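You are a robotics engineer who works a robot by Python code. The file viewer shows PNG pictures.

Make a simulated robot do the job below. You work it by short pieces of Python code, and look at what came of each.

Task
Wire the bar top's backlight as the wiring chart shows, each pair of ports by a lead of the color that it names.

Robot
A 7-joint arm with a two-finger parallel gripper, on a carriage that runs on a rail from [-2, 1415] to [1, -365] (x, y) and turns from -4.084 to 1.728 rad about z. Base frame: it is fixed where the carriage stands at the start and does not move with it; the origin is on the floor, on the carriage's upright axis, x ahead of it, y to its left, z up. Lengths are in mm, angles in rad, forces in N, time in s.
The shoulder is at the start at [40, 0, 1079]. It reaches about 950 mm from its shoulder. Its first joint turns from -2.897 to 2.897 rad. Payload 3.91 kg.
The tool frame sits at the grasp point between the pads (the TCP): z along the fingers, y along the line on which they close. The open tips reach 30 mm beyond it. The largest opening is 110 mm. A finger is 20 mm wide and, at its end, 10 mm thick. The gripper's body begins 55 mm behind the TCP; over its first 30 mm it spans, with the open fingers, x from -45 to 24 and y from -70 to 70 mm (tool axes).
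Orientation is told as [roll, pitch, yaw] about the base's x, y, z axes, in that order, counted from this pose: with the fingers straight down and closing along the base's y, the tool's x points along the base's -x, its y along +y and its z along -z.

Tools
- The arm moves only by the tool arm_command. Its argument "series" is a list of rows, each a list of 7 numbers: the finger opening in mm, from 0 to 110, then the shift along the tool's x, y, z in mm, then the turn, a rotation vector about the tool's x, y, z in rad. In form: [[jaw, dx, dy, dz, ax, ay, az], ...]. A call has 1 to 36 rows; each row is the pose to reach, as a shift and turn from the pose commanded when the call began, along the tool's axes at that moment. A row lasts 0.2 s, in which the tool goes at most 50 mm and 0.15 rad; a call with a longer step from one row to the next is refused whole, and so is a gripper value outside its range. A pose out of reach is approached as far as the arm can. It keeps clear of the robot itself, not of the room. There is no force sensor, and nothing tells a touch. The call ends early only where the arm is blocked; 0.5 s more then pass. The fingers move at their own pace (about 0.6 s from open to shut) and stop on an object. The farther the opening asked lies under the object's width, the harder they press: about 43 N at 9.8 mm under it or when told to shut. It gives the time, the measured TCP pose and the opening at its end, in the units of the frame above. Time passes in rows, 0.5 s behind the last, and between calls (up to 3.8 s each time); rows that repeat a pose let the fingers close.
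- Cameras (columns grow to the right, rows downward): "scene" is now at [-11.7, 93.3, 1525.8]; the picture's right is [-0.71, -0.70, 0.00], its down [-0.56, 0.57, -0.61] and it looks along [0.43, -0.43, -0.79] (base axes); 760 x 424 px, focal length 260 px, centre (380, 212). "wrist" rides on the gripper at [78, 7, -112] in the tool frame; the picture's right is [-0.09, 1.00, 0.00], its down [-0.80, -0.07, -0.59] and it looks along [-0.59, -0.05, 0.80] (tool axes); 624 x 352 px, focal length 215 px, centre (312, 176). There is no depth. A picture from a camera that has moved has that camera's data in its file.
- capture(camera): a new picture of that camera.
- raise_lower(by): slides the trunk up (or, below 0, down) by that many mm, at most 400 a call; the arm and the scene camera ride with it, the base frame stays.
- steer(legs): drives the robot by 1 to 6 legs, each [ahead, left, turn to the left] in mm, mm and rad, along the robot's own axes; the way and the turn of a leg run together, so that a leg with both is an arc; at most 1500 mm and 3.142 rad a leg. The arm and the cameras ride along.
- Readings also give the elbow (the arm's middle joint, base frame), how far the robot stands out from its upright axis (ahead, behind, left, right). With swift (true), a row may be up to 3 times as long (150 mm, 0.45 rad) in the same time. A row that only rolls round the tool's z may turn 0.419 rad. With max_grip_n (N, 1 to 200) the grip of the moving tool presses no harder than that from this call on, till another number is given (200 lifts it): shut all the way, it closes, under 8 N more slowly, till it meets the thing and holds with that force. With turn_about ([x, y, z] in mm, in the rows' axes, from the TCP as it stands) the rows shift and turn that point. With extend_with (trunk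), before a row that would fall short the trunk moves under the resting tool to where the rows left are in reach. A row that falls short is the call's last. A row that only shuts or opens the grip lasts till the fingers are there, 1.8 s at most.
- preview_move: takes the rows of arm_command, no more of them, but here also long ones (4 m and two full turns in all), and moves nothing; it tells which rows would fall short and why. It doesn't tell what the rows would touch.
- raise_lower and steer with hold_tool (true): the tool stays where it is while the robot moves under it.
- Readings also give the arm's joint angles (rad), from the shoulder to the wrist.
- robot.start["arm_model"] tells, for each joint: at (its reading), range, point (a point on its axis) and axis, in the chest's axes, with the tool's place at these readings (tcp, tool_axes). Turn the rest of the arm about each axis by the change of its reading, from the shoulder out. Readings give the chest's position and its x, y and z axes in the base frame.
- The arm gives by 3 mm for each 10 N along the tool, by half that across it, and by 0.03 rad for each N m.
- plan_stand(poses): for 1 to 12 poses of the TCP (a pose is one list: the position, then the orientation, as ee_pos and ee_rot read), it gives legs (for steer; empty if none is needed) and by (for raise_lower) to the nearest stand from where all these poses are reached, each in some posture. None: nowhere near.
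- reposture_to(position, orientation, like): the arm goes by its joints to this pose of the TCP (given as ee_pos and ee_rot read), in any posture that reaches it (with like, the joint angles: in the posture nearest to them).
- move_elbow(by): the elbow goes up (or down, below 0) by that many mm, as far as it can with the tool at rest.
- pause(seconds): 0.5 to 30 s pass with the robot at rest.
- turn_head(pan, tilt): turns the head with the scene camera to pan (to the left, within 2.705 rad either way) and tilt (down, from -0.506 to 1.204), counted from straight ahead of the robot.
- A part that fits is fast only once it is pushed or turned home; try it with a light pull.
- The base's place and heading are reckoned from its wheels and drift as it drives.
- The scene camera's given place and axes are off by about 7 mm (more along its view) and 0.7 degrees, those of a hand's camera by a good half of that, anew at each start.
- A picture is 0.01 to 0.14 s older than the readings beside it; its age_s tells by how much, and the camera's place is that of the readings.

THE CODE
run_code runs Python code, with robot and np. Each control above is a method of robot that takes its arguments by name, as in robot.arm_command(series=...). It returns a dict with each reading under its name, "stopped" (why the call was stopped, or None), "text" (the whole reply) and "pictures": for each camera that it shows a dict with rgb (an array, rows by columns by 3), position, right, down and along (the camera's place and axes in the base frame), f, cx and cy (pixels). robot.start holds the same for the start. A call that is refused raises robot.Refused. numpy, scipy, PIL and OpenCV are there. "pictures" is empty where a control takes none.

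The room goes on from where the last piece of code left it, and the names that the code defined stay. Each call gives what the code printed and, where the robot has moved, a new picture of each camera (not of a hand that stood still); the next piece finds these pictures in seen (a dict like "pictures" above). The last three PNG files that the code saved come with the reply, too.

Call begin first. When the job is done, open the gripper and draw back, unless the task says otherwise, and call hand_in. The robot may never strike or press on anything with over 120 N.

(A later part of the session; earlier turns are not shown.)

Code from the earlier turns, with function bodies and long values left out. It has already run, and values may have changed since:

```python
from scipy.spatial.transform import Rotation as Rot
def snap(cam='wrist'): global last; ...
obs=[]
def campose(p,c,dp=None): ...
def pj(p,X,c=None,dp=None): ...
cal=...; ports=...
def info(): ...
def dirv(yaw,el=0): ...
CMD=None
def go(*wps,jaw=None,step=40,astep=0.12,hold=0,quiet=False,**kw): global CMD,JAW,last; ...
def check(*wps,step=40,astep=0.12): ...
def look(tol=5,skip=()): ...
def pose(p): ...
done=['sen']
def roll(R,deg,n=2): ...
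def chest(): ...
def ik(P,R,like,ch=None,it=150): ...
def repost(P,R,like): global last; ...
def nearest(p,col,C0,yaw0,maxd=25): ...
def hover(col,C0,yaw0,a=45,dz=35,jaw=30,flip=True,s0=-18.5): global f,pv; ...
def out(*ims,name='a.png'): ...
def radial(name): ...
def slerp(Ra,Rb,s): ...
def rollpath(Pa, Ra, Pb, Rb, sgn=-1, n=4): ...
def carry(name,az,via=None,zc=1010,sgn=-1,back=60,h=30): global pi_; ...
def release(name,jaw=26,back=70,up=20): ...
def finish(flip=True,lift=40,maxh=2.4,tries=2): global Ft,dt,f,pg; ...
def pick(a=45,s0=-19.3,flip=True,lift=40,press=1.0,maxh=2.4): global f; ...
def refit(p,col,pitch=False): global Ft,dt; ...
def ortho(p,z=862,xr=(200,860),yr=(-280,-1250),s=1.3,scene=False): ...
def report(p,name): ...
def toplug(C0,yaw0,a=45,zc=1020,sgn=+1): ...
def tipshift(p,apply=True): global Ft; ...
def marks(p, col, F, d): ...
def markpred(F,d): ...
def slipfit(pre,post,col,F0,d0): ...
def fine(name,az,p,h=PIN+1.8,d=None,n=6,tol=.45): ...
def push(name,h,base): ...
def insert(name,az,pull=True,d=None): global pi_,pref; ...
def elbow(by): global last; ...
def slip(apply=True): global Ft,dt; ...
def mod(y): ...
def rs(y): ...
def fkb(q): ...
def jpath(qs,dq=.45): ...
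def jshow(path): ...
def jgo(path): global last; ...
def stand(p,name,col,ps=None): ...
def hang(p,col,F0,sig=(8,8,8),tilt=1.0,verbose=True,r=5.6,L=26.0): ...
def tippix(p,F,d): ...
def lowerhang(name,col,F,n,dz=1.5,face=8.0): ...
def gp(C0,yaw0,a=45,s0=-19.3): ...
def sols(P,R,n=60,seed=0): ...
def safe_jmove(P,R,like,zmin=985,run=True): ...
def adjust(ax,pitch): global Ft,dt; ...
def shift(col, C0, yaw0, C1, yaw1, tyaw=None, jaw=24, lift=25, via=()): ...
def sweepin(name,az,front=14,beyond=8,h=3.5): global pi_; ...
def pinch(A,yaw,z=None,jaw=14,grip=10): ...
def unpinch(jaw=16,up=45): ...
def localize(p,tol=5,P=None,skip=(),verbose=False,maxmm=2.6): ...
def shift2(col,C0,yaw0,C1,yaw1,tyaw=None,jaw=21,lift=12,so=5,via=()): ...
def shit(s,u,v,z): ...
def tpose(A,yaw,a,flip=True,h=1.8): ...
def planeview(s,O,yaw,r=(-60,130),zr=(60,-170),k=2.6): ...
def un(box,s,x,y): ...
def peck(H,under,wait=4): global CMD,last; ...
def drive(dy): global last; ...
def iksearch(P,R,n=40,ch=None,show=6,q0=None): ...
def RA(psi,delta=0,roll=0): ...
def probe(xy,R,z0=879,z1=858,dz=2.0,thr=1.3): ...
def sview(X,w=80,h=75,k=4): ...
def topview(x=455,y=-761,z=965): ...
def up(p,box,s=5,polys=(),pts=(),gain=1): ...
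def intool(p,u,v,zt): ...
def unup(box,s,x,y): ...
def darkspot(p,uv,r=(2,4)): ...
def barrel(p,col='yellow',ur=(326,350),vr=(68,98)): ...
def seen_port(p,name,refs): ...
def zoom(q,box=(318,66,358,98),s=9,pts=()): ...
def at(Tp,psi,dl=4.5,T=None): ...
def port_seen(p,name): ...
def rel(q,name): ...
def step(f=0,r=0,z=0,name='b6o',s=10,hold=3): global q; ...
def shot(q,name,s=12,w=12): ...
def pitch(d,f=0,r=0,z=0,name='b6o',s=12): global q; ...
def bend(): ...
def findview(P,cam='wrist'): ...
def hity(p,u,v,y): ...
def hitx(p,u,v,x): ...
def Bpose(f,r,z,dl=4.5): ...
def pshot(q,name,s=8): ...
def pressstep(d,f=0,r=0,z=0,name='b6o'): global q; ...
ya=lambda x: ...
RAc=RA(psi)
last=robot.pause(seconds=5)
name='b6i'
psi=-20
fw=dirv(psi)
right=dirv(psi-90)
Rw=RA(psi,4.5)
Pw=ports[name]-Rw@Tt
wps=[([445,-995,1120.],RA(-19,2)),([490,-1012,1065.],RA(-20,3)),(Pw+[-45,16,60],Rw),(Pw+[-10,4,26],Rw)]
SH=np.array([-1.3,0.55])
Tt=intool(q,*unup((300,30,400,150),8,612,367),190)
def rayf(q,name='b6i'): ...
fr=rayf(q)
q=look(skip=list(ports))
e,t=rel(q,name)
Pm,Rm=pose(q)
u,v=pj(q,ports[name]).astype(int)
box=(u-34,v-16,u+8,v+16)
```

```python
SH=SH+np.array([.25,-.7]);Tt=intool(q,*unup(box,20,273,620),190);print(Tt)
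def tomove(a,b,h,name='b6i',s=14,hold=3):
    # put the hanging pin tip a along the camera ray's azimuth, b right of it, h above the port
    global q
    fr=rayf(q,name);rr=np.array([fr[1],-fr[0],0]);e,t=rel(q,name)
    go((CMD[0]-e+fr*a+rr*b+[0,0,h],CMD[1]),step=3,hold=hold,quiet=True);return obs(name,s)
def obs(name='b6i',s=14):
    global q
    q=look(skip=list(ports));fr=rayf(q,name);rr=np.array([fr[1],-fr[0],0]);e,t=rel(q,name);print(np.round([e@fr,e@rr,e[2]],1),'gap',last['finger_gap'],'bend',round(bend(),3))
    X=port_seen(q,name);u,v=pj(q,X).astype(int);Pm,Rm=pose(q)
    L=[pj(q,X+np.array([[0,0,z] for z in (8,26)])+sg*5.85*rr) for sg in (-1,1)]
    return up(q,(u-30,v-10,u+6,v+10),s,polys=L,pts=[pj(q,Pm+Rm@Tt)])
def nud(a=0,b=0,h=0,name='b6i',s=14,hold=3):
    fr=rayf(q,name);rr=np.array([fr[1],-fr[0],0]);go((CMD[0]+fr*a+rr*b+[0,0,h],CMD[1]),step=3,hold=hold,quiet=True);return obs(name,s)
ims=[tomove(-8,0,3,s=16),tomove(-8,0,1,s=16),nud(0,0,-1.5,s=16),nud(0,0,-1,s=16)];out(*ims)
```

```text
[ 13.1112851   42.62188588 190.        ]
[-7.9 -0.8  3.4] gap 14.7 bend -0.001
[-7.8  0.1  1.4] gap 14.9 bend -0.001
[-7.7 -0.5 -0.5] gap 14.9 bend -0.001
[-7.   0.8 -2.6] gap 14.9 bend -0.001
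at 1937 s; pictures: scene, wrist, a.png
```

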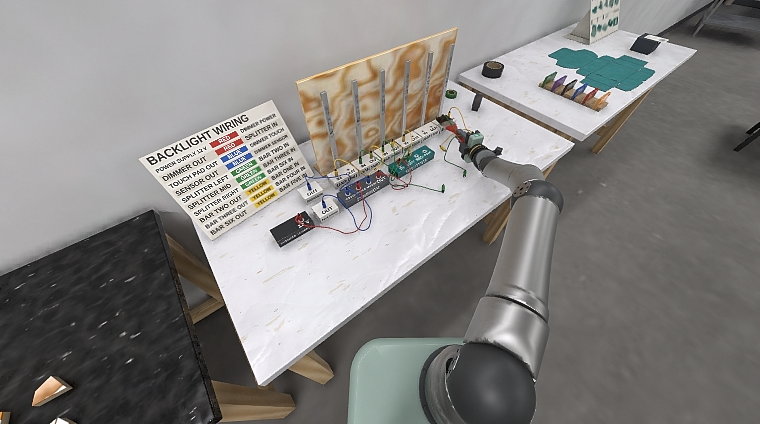

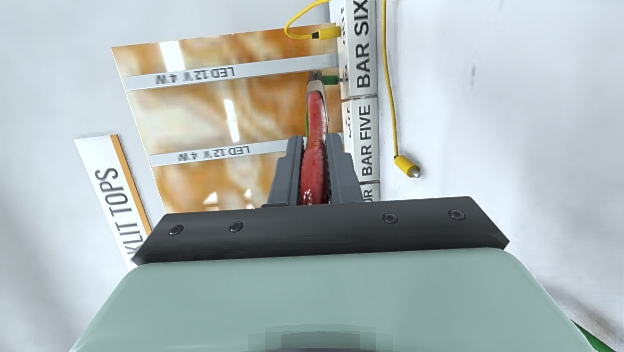

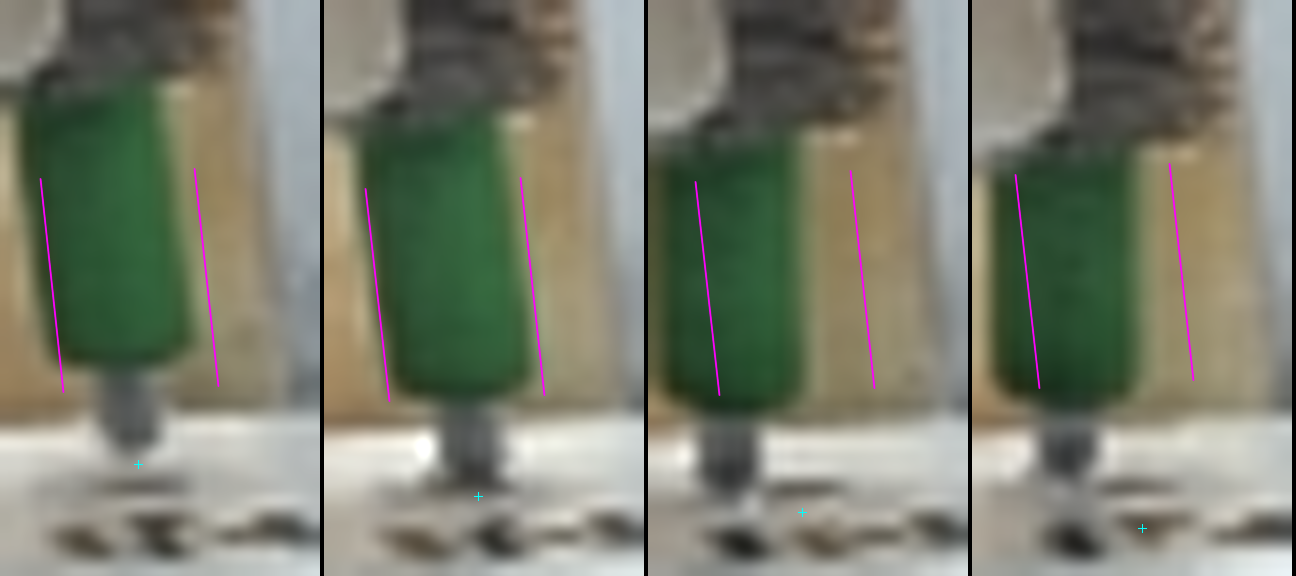

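```python
def gcen(p,ur=(328,340)):
    a=p['rgb'].astype(float);c=(a[...,1]-(a[...,0]+a[...,2])/2)/(a.max(2)+25);W=np.clip(c[62:92,ur[0]:ur[1]]-.12,0,.12)
    return (W*(np.arange(62,92)[:,None]+.5)).sum(0)/W.sum(0)
nud(0,0,5)
for k in range(4):
    L=[gcen(snap())[-3] for i in range(6)];print(np.round(L,2),last.get('time'))
    last=robot.pause(seconds=3)
out(obs(s=16))
```

```text
[-7.5  1.4  2.1] gap 14.9 bend -0.001
[84.28 84.03 83.87 83.73 83.58 83.44] None
[80.82 80.79 80.88 80.86 80.81 80.86] None
[80.87 80.8  80.84 80.87 80.8  80.83] None
[80.77 80.79 80.83 80.79 80.83 80.75] None
[-7.5  1.4  2. ] gap 14.9 bend -0.001
at 1951 s; pictures: scene, wrist, a.png
```

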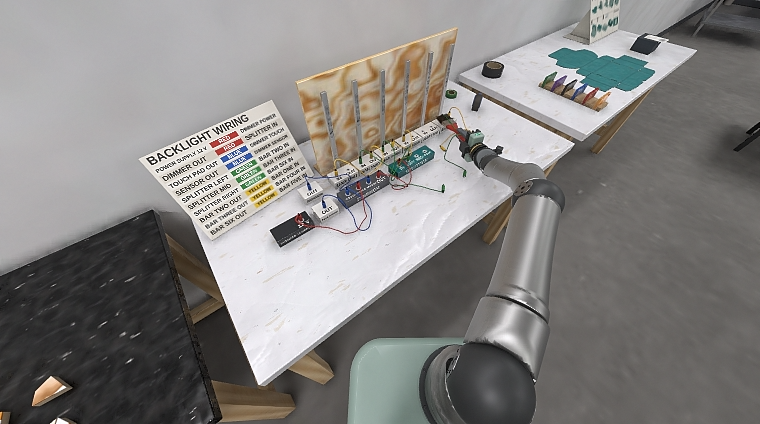

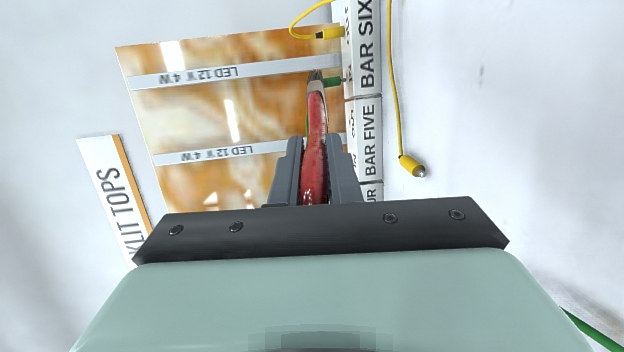

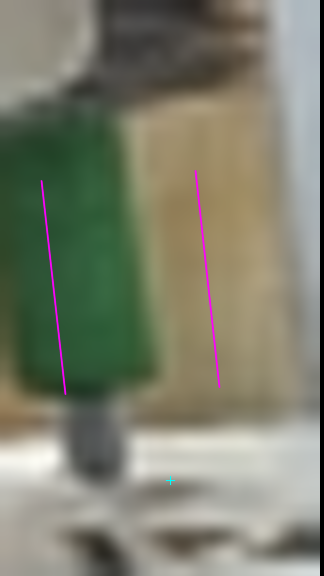

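```python
def boxof(q,name='b6i'):
    u,v=pj(q,port_seen(q,name)).astype(int);return (u-30,v-10,u+6,v+10)
Tt=intool(q,*unup(boxof(q),16,98,481),190);print(Tt)
ims=[tomove(-6,0,2,s=16,hold=8),tomove(-6,0,1,s=16,hold=8),nud(0,0,-1.3,s=16,hold=6)];out(*ims)
```

```text
[  7.60694659  42.76538983 190.        ]
[-6.1 -2.2  3.1] gap 14.9 bend -0.001
[-6.   0.7  0.9] gap 14.9 bend -0.001
[-6.4  0.7 -0.4] gap 14.9 bend -0.001
at 1957 s; pictures: scene, wrist, a.png
```

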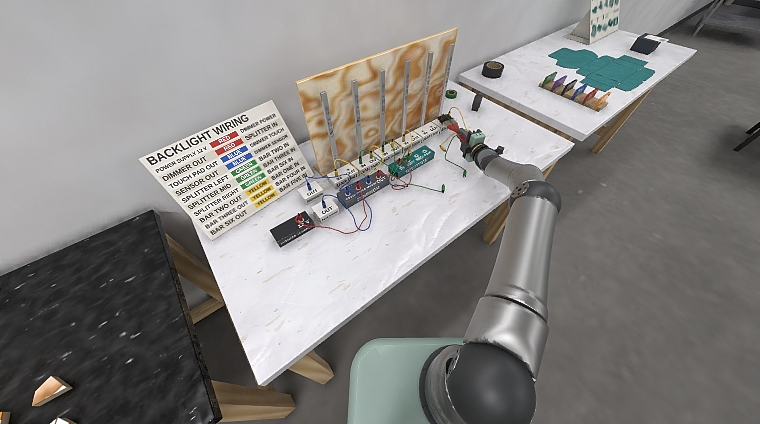

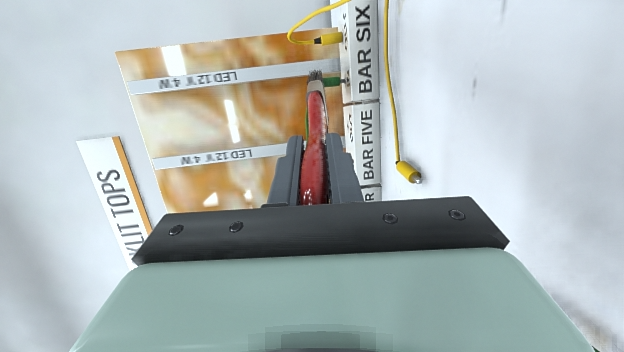

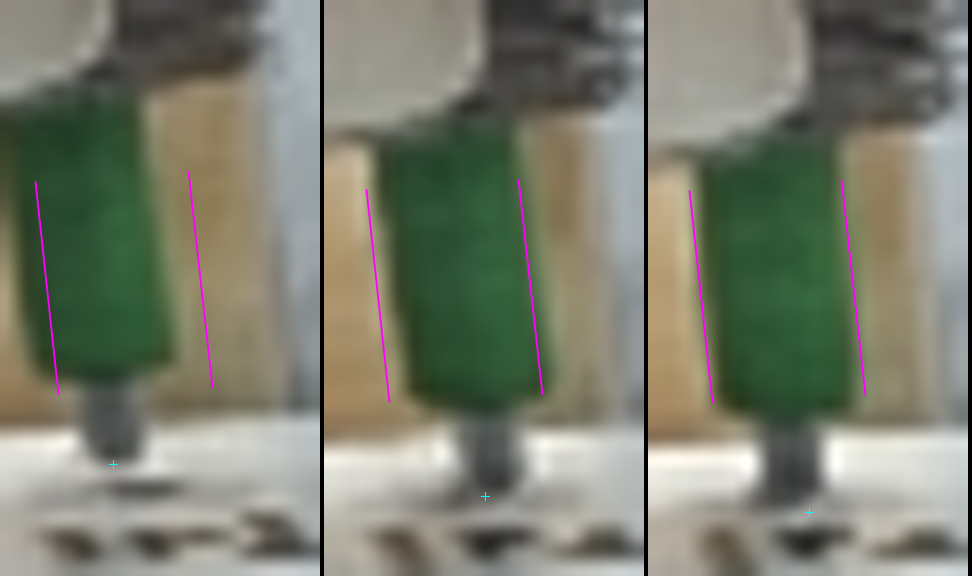

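```python
ims=[nud(2,-.3,-.7,s=16,hold=4),nud(2,0,-.5,s=16,hold=4),nud(2,0,-.5,s=16,hold=4),nud(2,0,-.5,s=16,hold=4)];out(*ims)
```

```text
[-2.8 -0.5 -0. ] gap 14.9 bend -0.0
[-1.7 -0.2 -0.9] gap 14.9 bend 0.005
[ 0.6 -0.3  0.1] gap 14.9 bend 0.006
[ 1.9  0.4 -0.2] gap 14.9 bend 0.006
at 1962 s; pictures: scene, wrist, a.png
```

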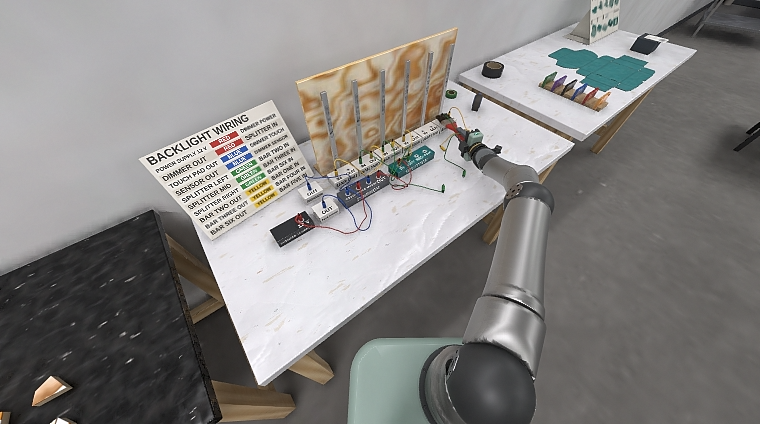

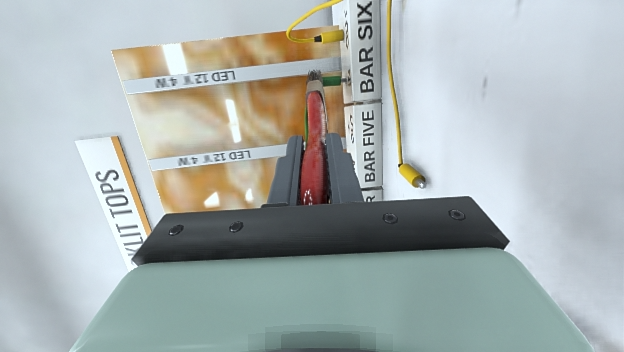

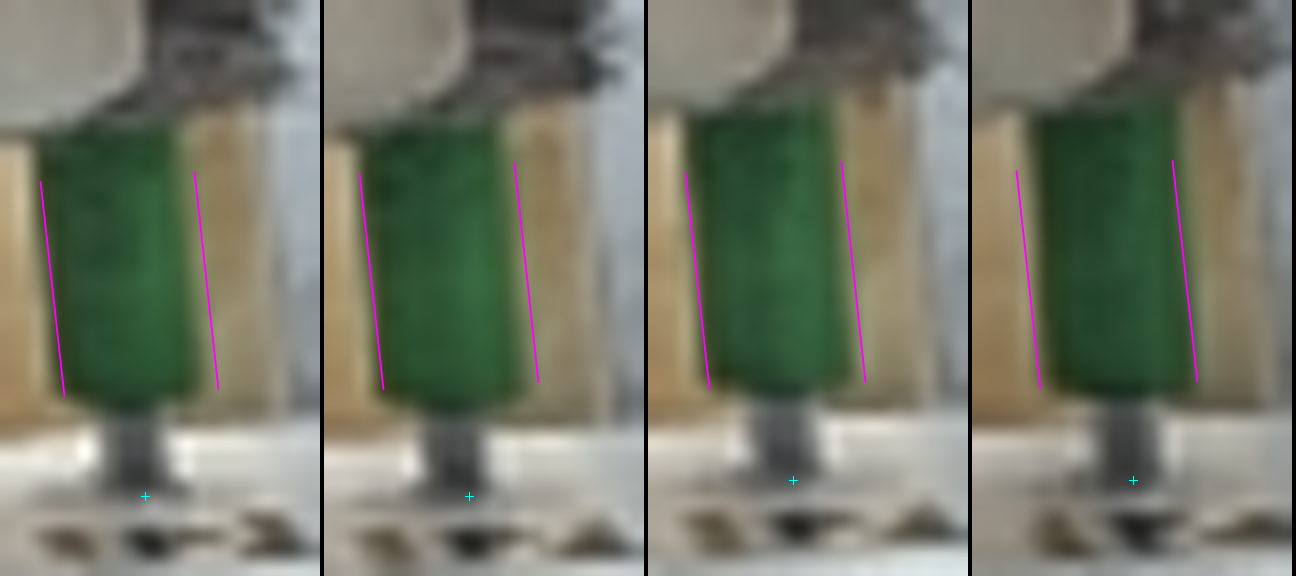

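```python
ims=[nud(0,-.5,-1.8,s=16,hold=4),nud(2,0,-.7,s=16,hold=4),nud(2,0,-.5,s=16,hold=4),nud(2,0,-.3,s=16,hold=4)];out(*ims)
```

```text
[ 1.1  0.2 -1.3] gap 14.9 bend 0.006
[ 4.5 -0.7 -2.4] gap 14.9 bend 0.01
[ 6.4 -0.4 -3. ] gap 14.9 bend 0.01
[ 8.7 -0.2 -2.6] gap 15.0 bend 0.01
at 1969 s; pictures: scene, wrist, a.png
```

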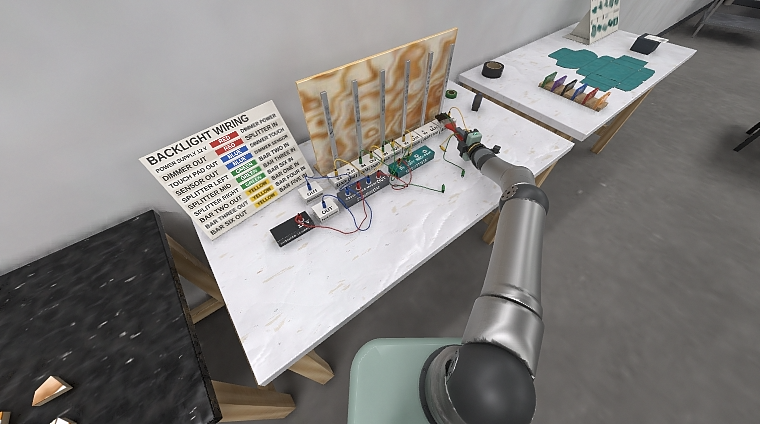

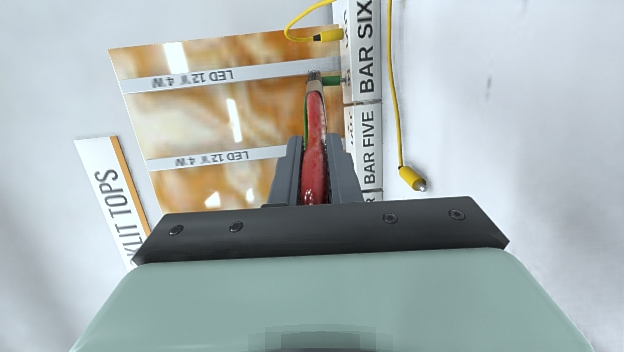

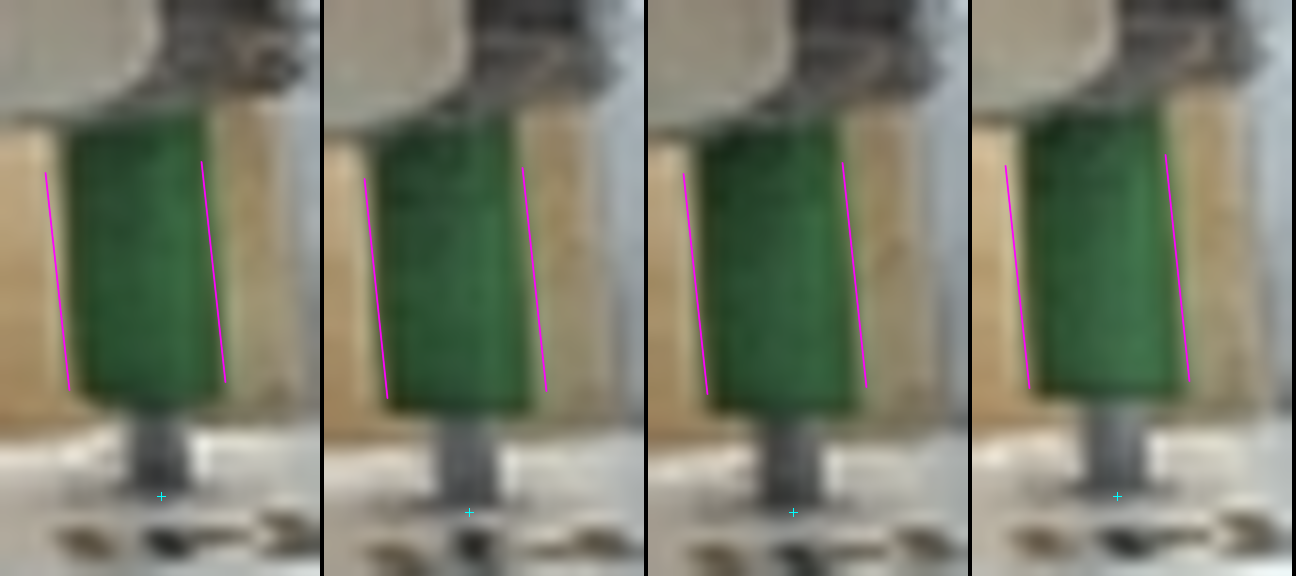

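```python
ims=[nud(-6,0,-1,s=16,hold=4),nud(0,0,-1.5,s=16,hold=4),nud(0.3,0,-1.5,s=16,hold=4),nud(0.3,0,-1.5,s=16,hold=4)];out(*ims)
```

```text
[ 3.  -0.5 -2.6] gap 15.1 bend 0.012
[ 3.2 -0.9 -3.5] gap 15.1 bend 0.015
[ 4.3  0.4 -5.6] gap 15.2 bend 0.018
[ 3.7 -0.8 -5.4] gap 15.3 bend 0.02
at 1977 s; pictures: scene, wrist, a.png
```

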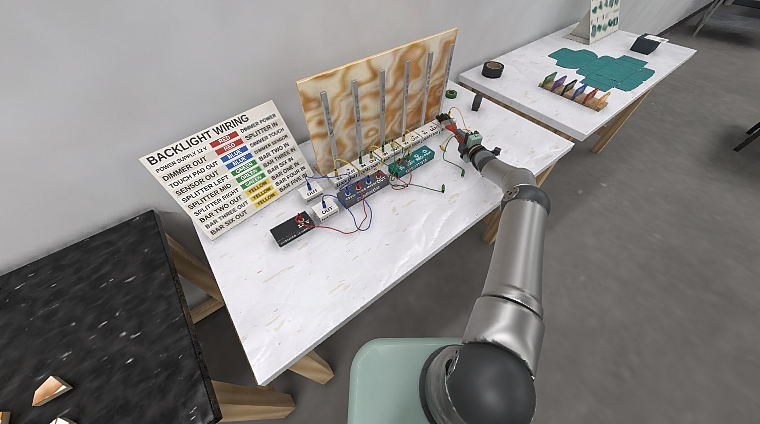

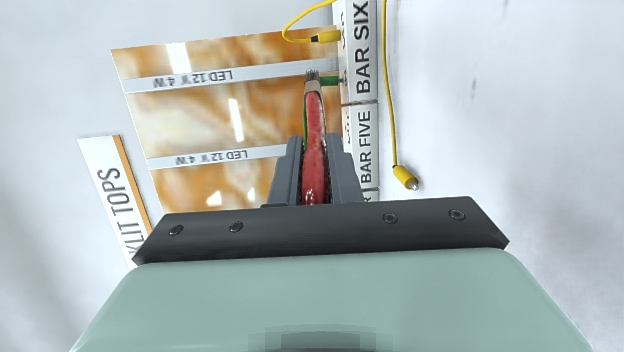

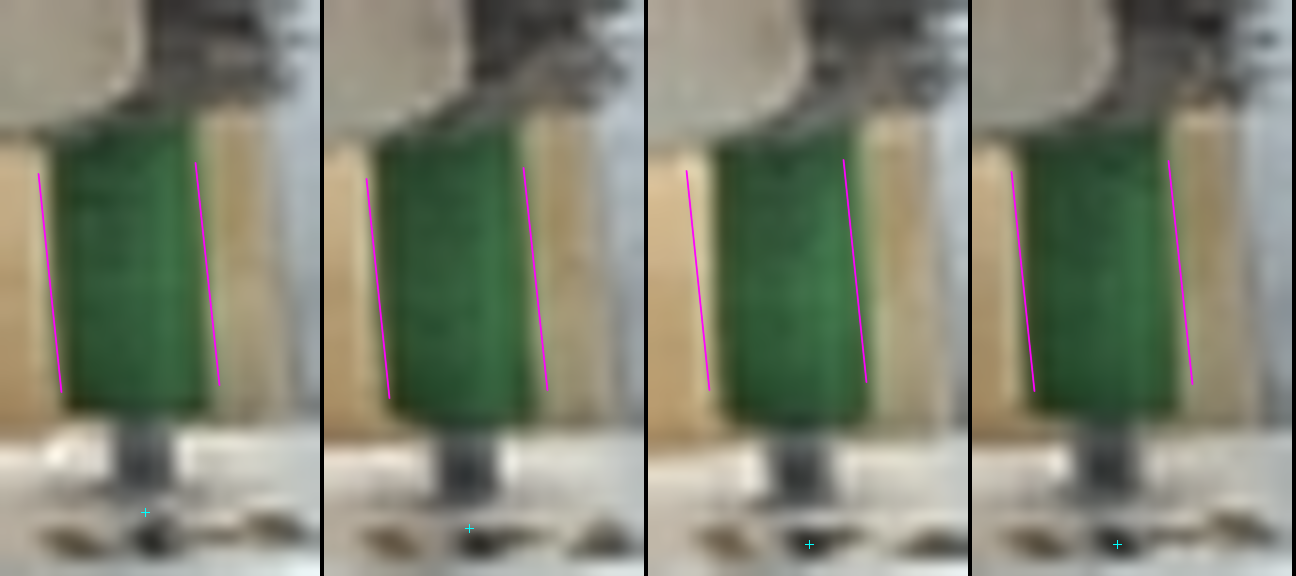

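```python
def pit(d,a=0,b=0,h=0,name='b6i',s=16):
    fr=rayf(q,name);rr=np.array([fr[1],-fr[0],0])
    go((CMD[0]+fr*a+rr*b+[0,0,h],Rot.from_rotvec(-right*np.radians(d)).as_matrix()@CMD[1]),step=3,astep=.01,hold=3,quiet=True);return obs(name,s)
ims=[pit(.3,0,-1.2,-.5),pit(.5,.2,-.3),pit(.5,.3),pit(.5,.3)];out(*ims);print(last['ee_pos'],last['joint angles'])
```

```text
[ 4.  -2.4 -6.9] gap 15.4 bend 0.021
[ 3.1 -2.8 -7.8] gap 15.4 bend 0.026
[ 3.  -1.1 -8.1] gap 15.5 bend 0.025
[ 3.8 -1.9 -9. ] gap 15.5 bend 0.03
[605.0, -1042.3, 945.0] [0.531, 1.492, 0.534, 0.771, -1.382, -0.618, -0.967]
at 1983 s; pictures: scene, wrist, a.png
```

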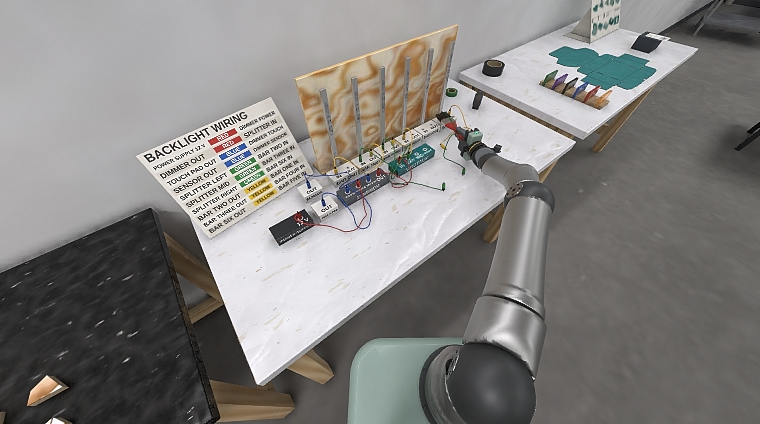

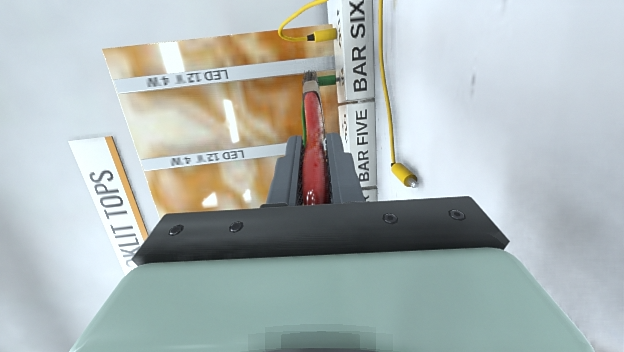

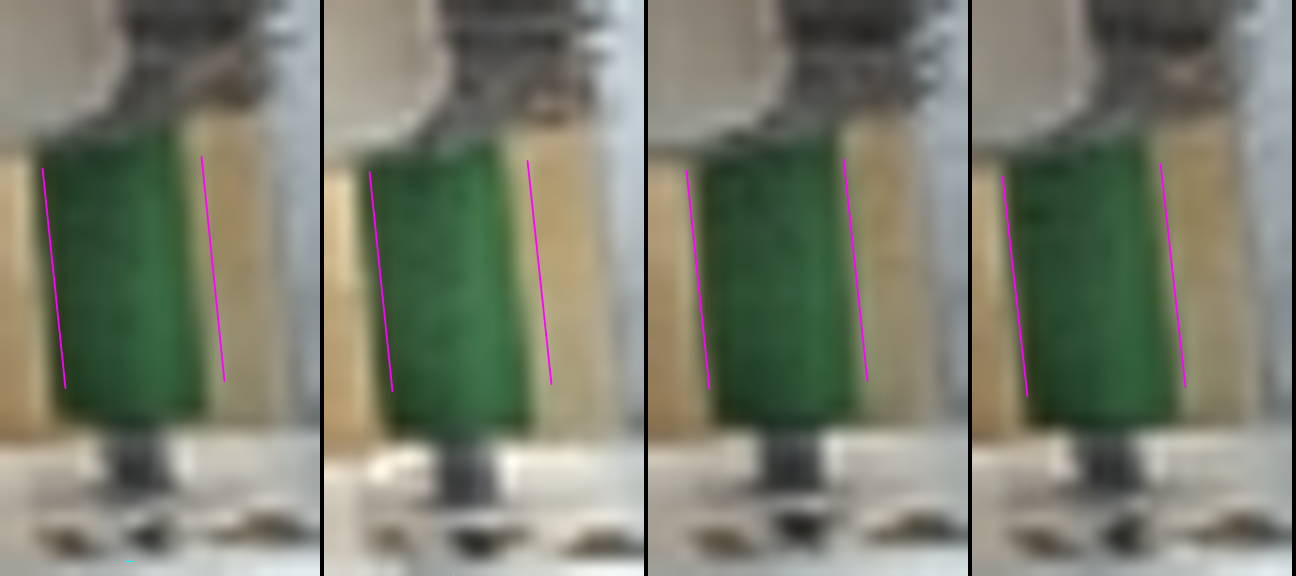

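```python
ims=[pit(.7,-.6,0),pit(.7,-.2),pit(.7,.2),pit(.7,.3)];out(*ims);print(last['ee_pos'],last['joint angles'])
```

```text
[  3.3  -2.9 -11.1] gap 15.6 bend 0.033
[  1.8  -1.7 -11.1] gap 15.8 bend 0.036
[  1.7  -2.5 -11.9] gap 16.0 bend 0.044
[  1.1  -3.3 -14.7] gap 15.9 bend 0.037
[604.3, -1041.5, 948.0] [0.525, 1.466, 0.511, 0.789, -1.401, -0.588, -0.929]
at 1990 s; pictures: scene, wrist, a.png
```

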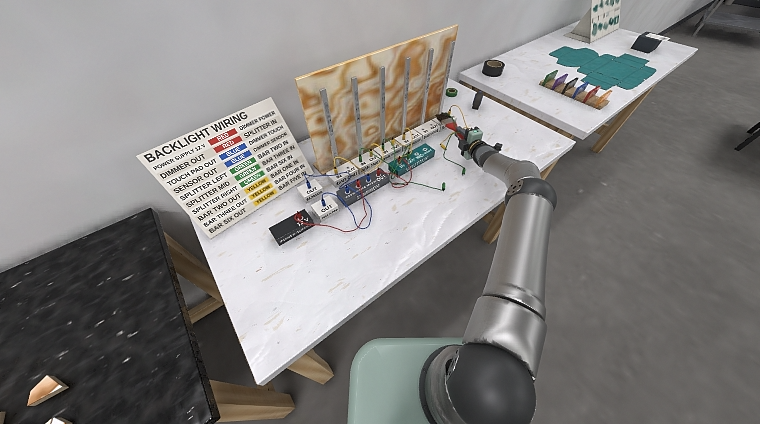

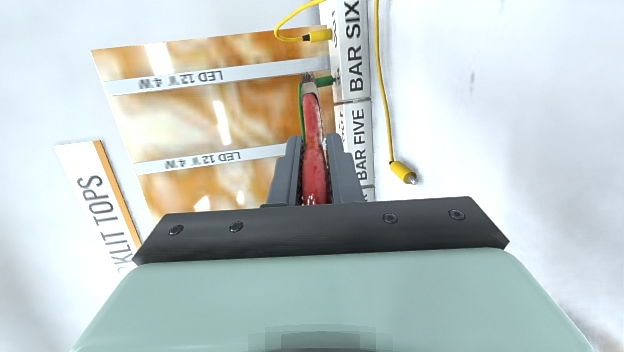

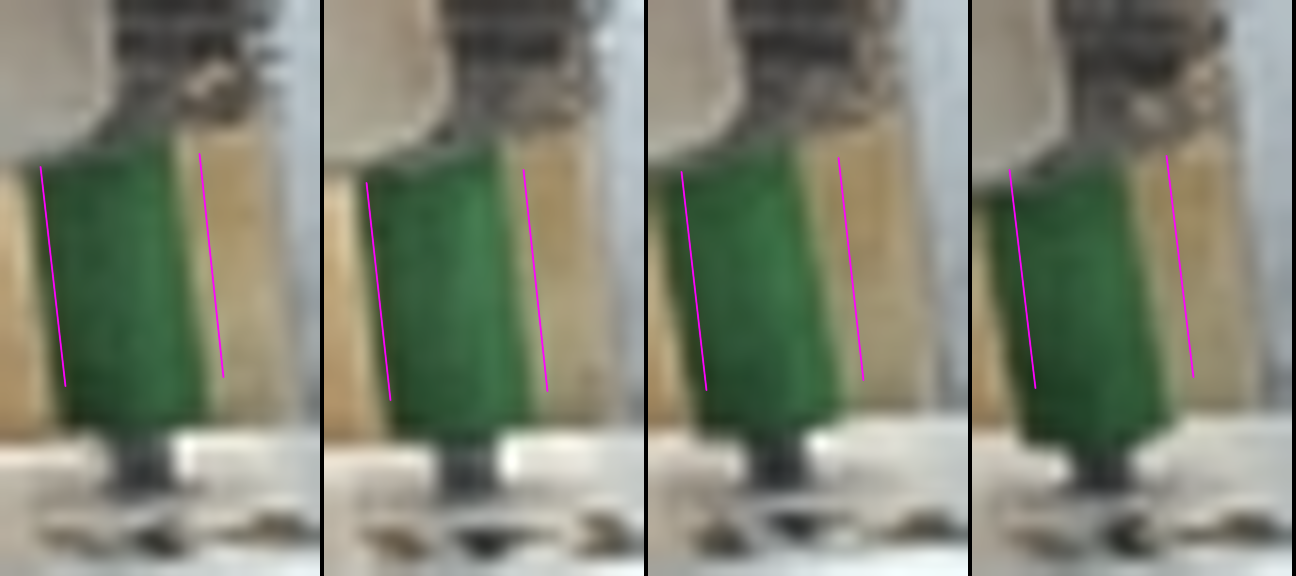

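```python
ims=[pit(0,1.8,2),pit(.4,1,.3),pit(.6,.7),pit(.6,.6)];out(*ims);print(last['ee_pos'],last['joint angles'])
```

```text
[  0.1  -1.5 -26.3] gap 14.7 bend -0.004
[  0.2  -1.6 -26.4] gap 14.7 bend 0.003
[  1.   -0.7 -28.7] gap 14.7 bend 0.003
[  0.2  -0.8 -30.5] gap 14.7 bend 0.002
[607.6, -1044.4, 942.8] [0.499, 1.456, 0.463, 0.763, -1.459, -0.545, -0.822]
at 1997 s; pictures: scene, wrist, a.png
```

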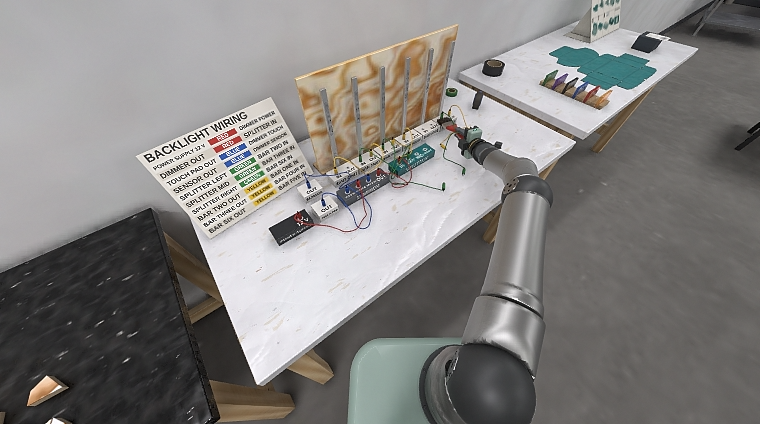

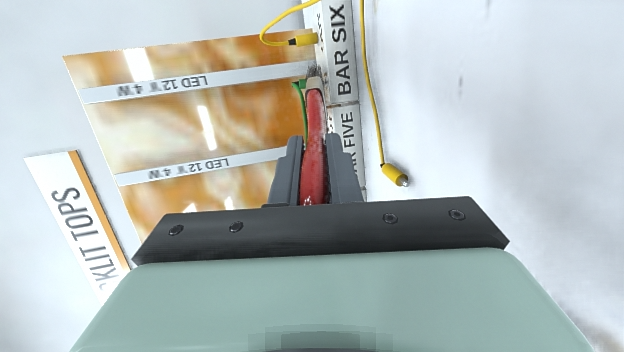

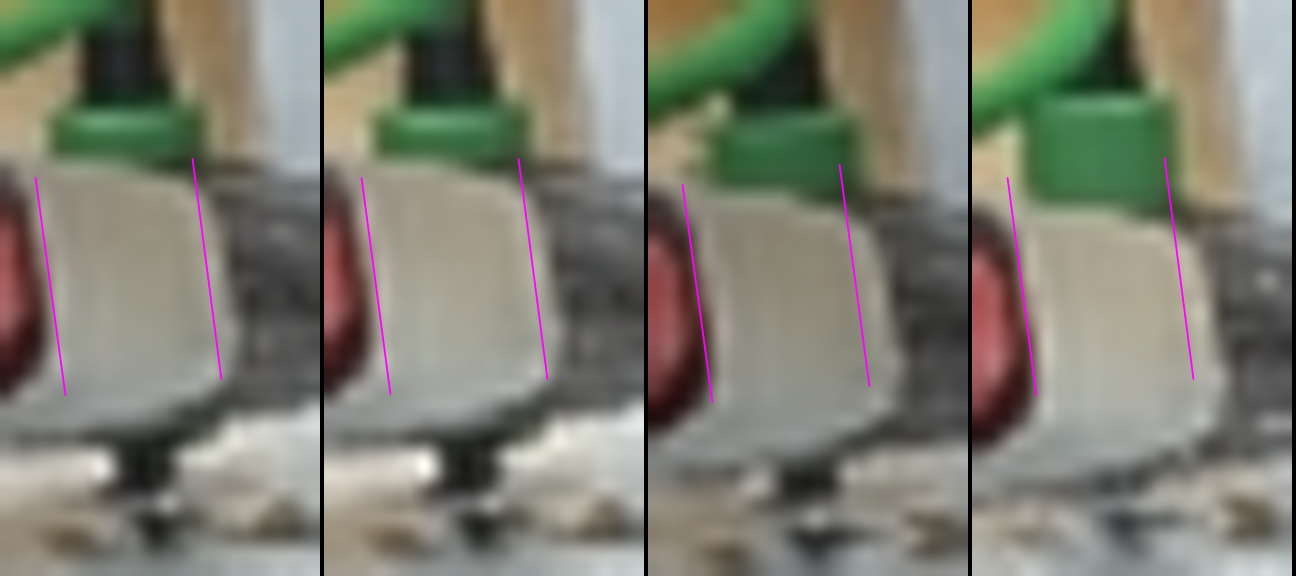

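```python
im=pit(-3.5,-2,0,1);q=snap();ims=[up(q,(275,50,365,210),4)]
go(CMD,jaw=18.5,hold=4);q=snap();ims.append(up(q,(275,50,365,210),4));out(*ims)
out(sview(CMD[0]+Rw[:,2]*70,36,30,12),name='b.png')
```

```text
[  2.1  -0.2 -20.5] gap 14.7 bend -0.005
pos [605.9, -1044.3, 943.7] err [-0.2  1.2  0.1] [-0.     0.002 -0.003] gap 18.8 q [ 0.52  1.48  0.5   0.77 -1.4  -0.58 -0.92]
at 2000 s; pictures: scene, wrist, a.png, b.png
```

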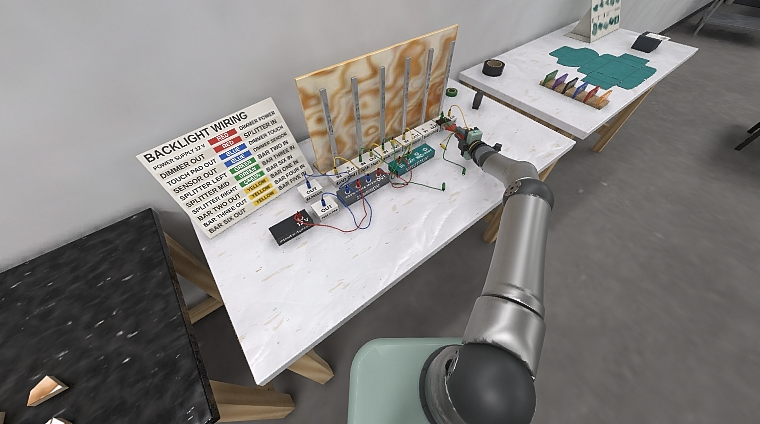

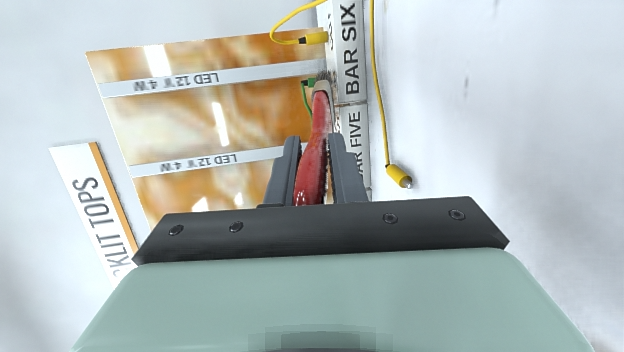

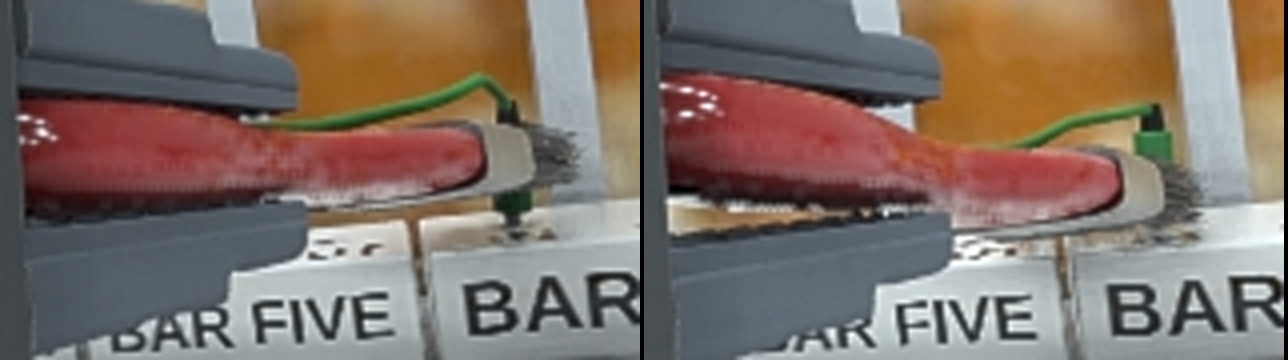

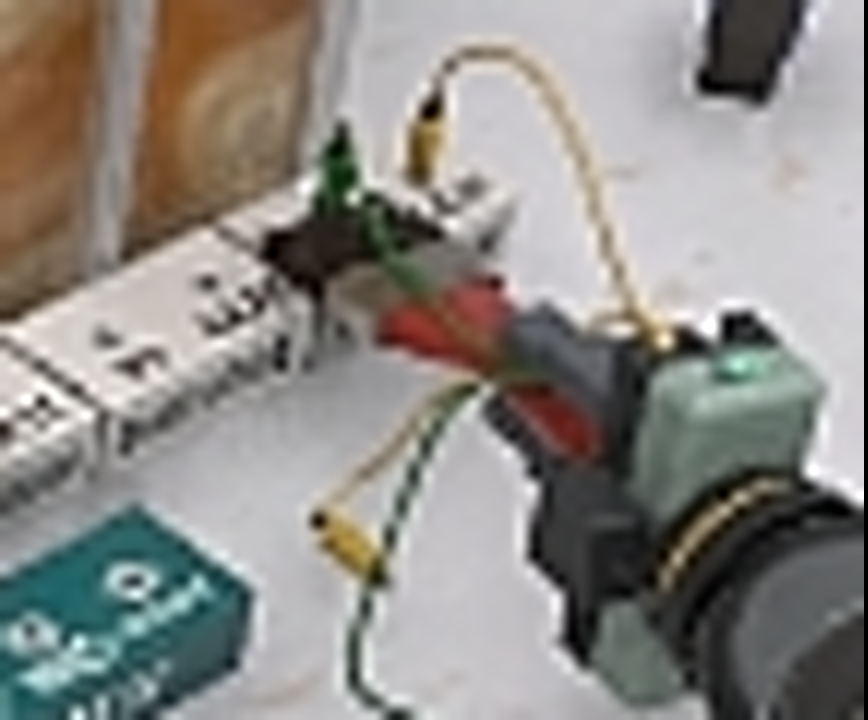

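```python
go((CMD[0]-fw*2,CMD[1]),step=2,quiet=True)
go(CMD,jaw=0,hold=6,max_grip_n=8);q=snap();ims=[up(q,(275,50,365,210),4)]
go(CMD,jaw=0,hold=2,max_grip_n=200)
go((CMD[0]-fw*3,CMD[1]),step=2,hold=2,quiet=True);q=snap();ims.append(up(q,(275,50,365,210),4));out(*ims)
out(sview(CMD[0]+Rw[:,2]*70,36,30,12),name='b.png')
```

```text
pos [604.5, -1044.0, 943.5] err [ 0.2  0.8 -0.1] [ 0.005  0.003 -0.003] gap 15.6 q [ 0.52  1.47  0.5   0.78 -1.4  -0.58 -0.92]
pos [603.6, -1043.6, 944.0] err [-0.7  1.2  0.4] [ 0.006  0.004 -0.003] gap 14.3 q [ 0.52  1.47  0.5   0.78 -1.4  -0.58 -0.92]
at 2009 s; pictures: scene, wrist, a.png, b.png
```

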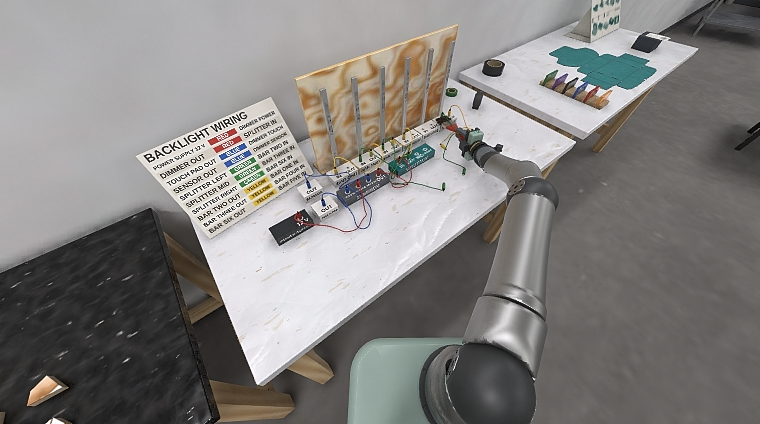

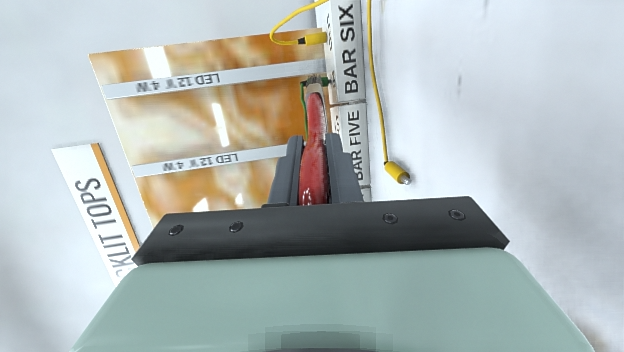

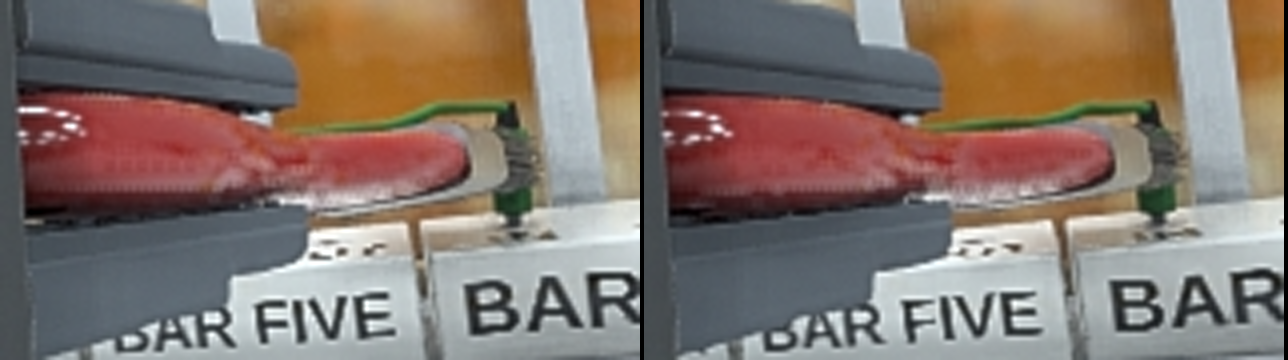

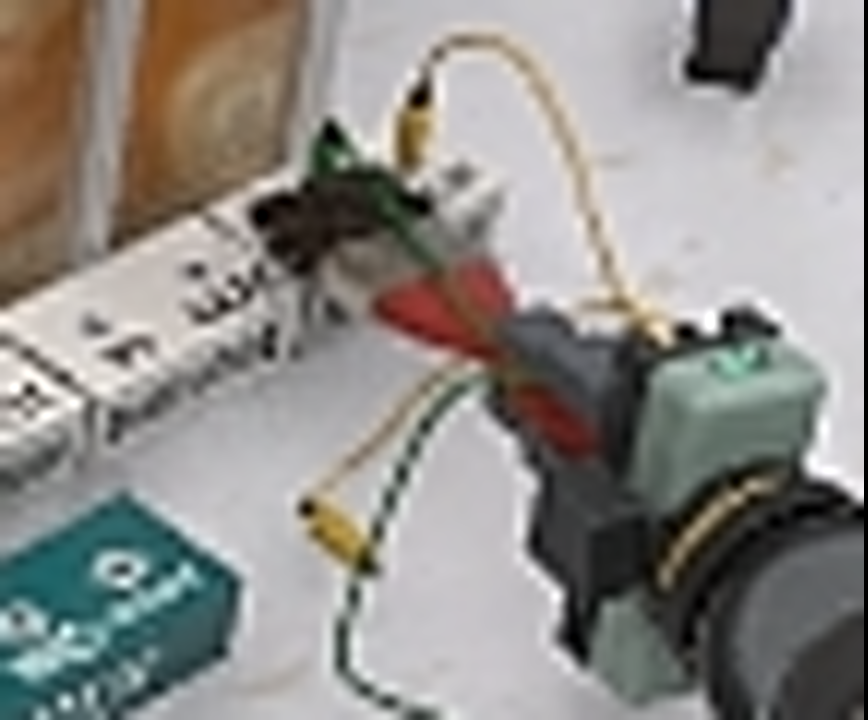

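```python
def bigshot(name='b6i',s=9):
    global q
    q=look(skip=list(ports));fr=rayf(q,name);rr=np.array([fr[1],-fr[0],0]);X=port_seen(q,name);u,v=pj(q,X).astype(int)
    L=[pj(q,X+np.array([[0,0,z] for z in (0,26.3)])+sg*7.5*rr) for sg in (-1,1)]
    return up(q,(u-46,v-16,u+6,v+16),s,polys=L)
ims=[bigshot()]
for f_,r_,z_ in ((-3,2,-1),(-3,3,-1),(-3,4,-1)):
    go((CMD[0]+fw*f_+right*r_+[0,0,z_],CMD[1]),step=2,hold=2,quiet=True);ims.append(bigshot())
out(*ims);print(last['finger_gap'])
```

```text
14.3
at 2012 s; pictures: scene, wrist, a.png
```

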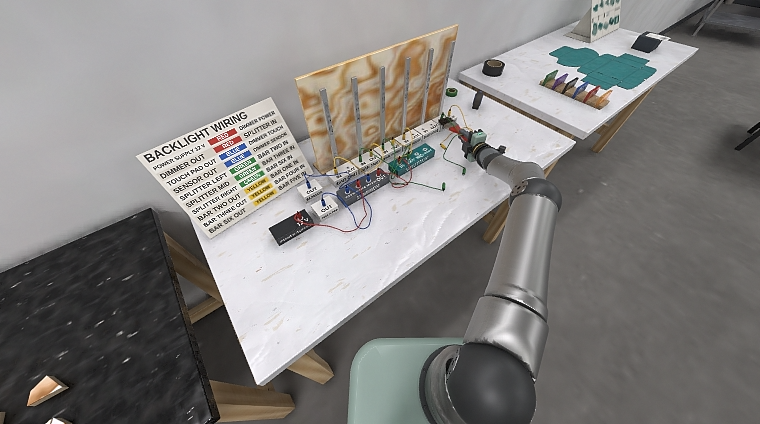

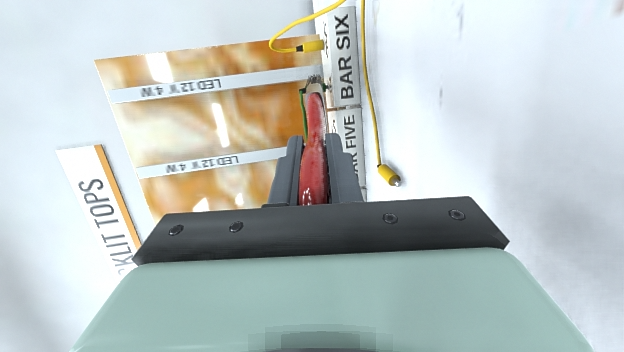

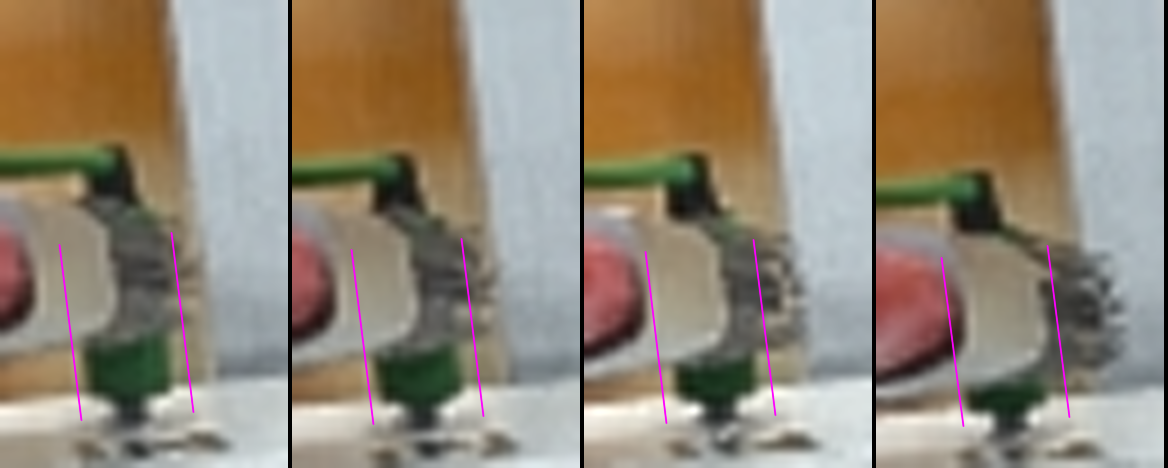

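```python
ims=[]
for f_,r_,z_ in ((-10,12,0),(-12,16,0),(-12,14,0)):
    go((CMD[0]+fw*f_+right*r_+[0,0,z_],CMD[1]),step=3,hold=2,quiet=True);ims.append(bigshot())
out(*ims,sview(CMD[0]+Rw[:,2]*90,36,30,8));print(last['finger_gap'])
```

```text
14.3
at 2019 s; pictures: scene, wrist, a.png
```

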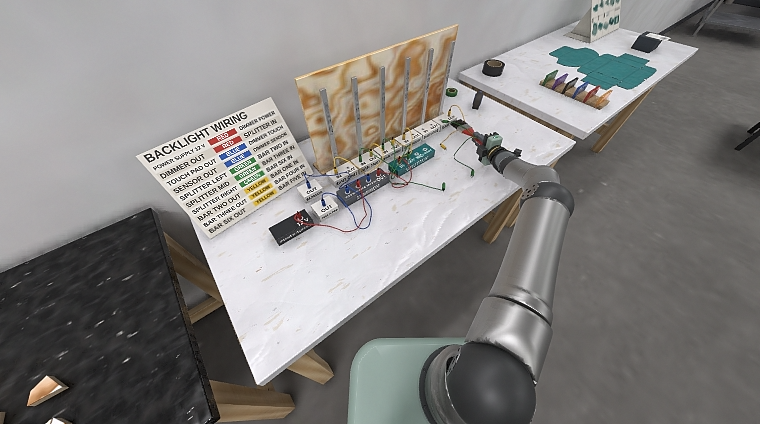

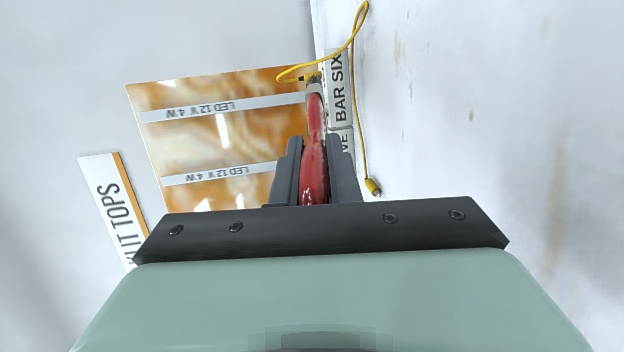

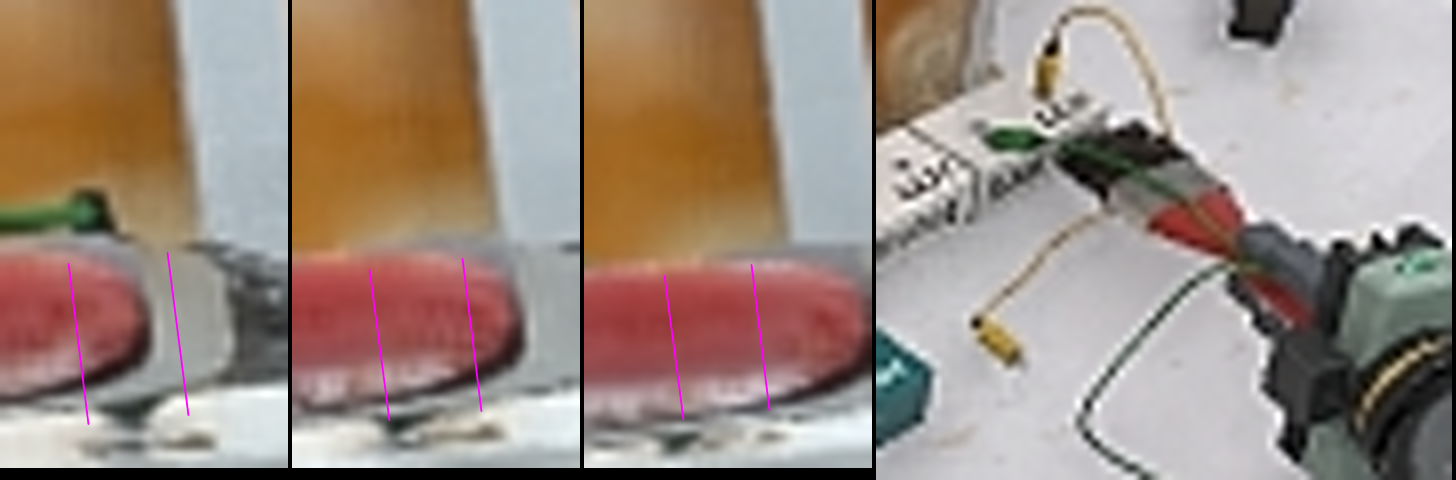

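```python
a=sview(CMD[0]+Rw[:,2]*130,30,24,11)
go((CMD[0]+[0,0,20],CMD[1]),(CMD[0]+[0,0,48]-right*5,RA(psi,4.5)),step=4,astep=.012,hold=4,quiet=True);last=robot.pause(seconds=2)
q=snap();b=sview(CMD[0]+Rw[:,2]*130,30,24,11);out(a,b,name='b.png')
out(up(q,(285,50,385,210),7));print(last['finger_gap'],last['ee_pos'])
```

```text
14.3 [544.1, -1070.5, 988.0]
at 2029 s; pictures: scene, wrist, b.png, a.png
```

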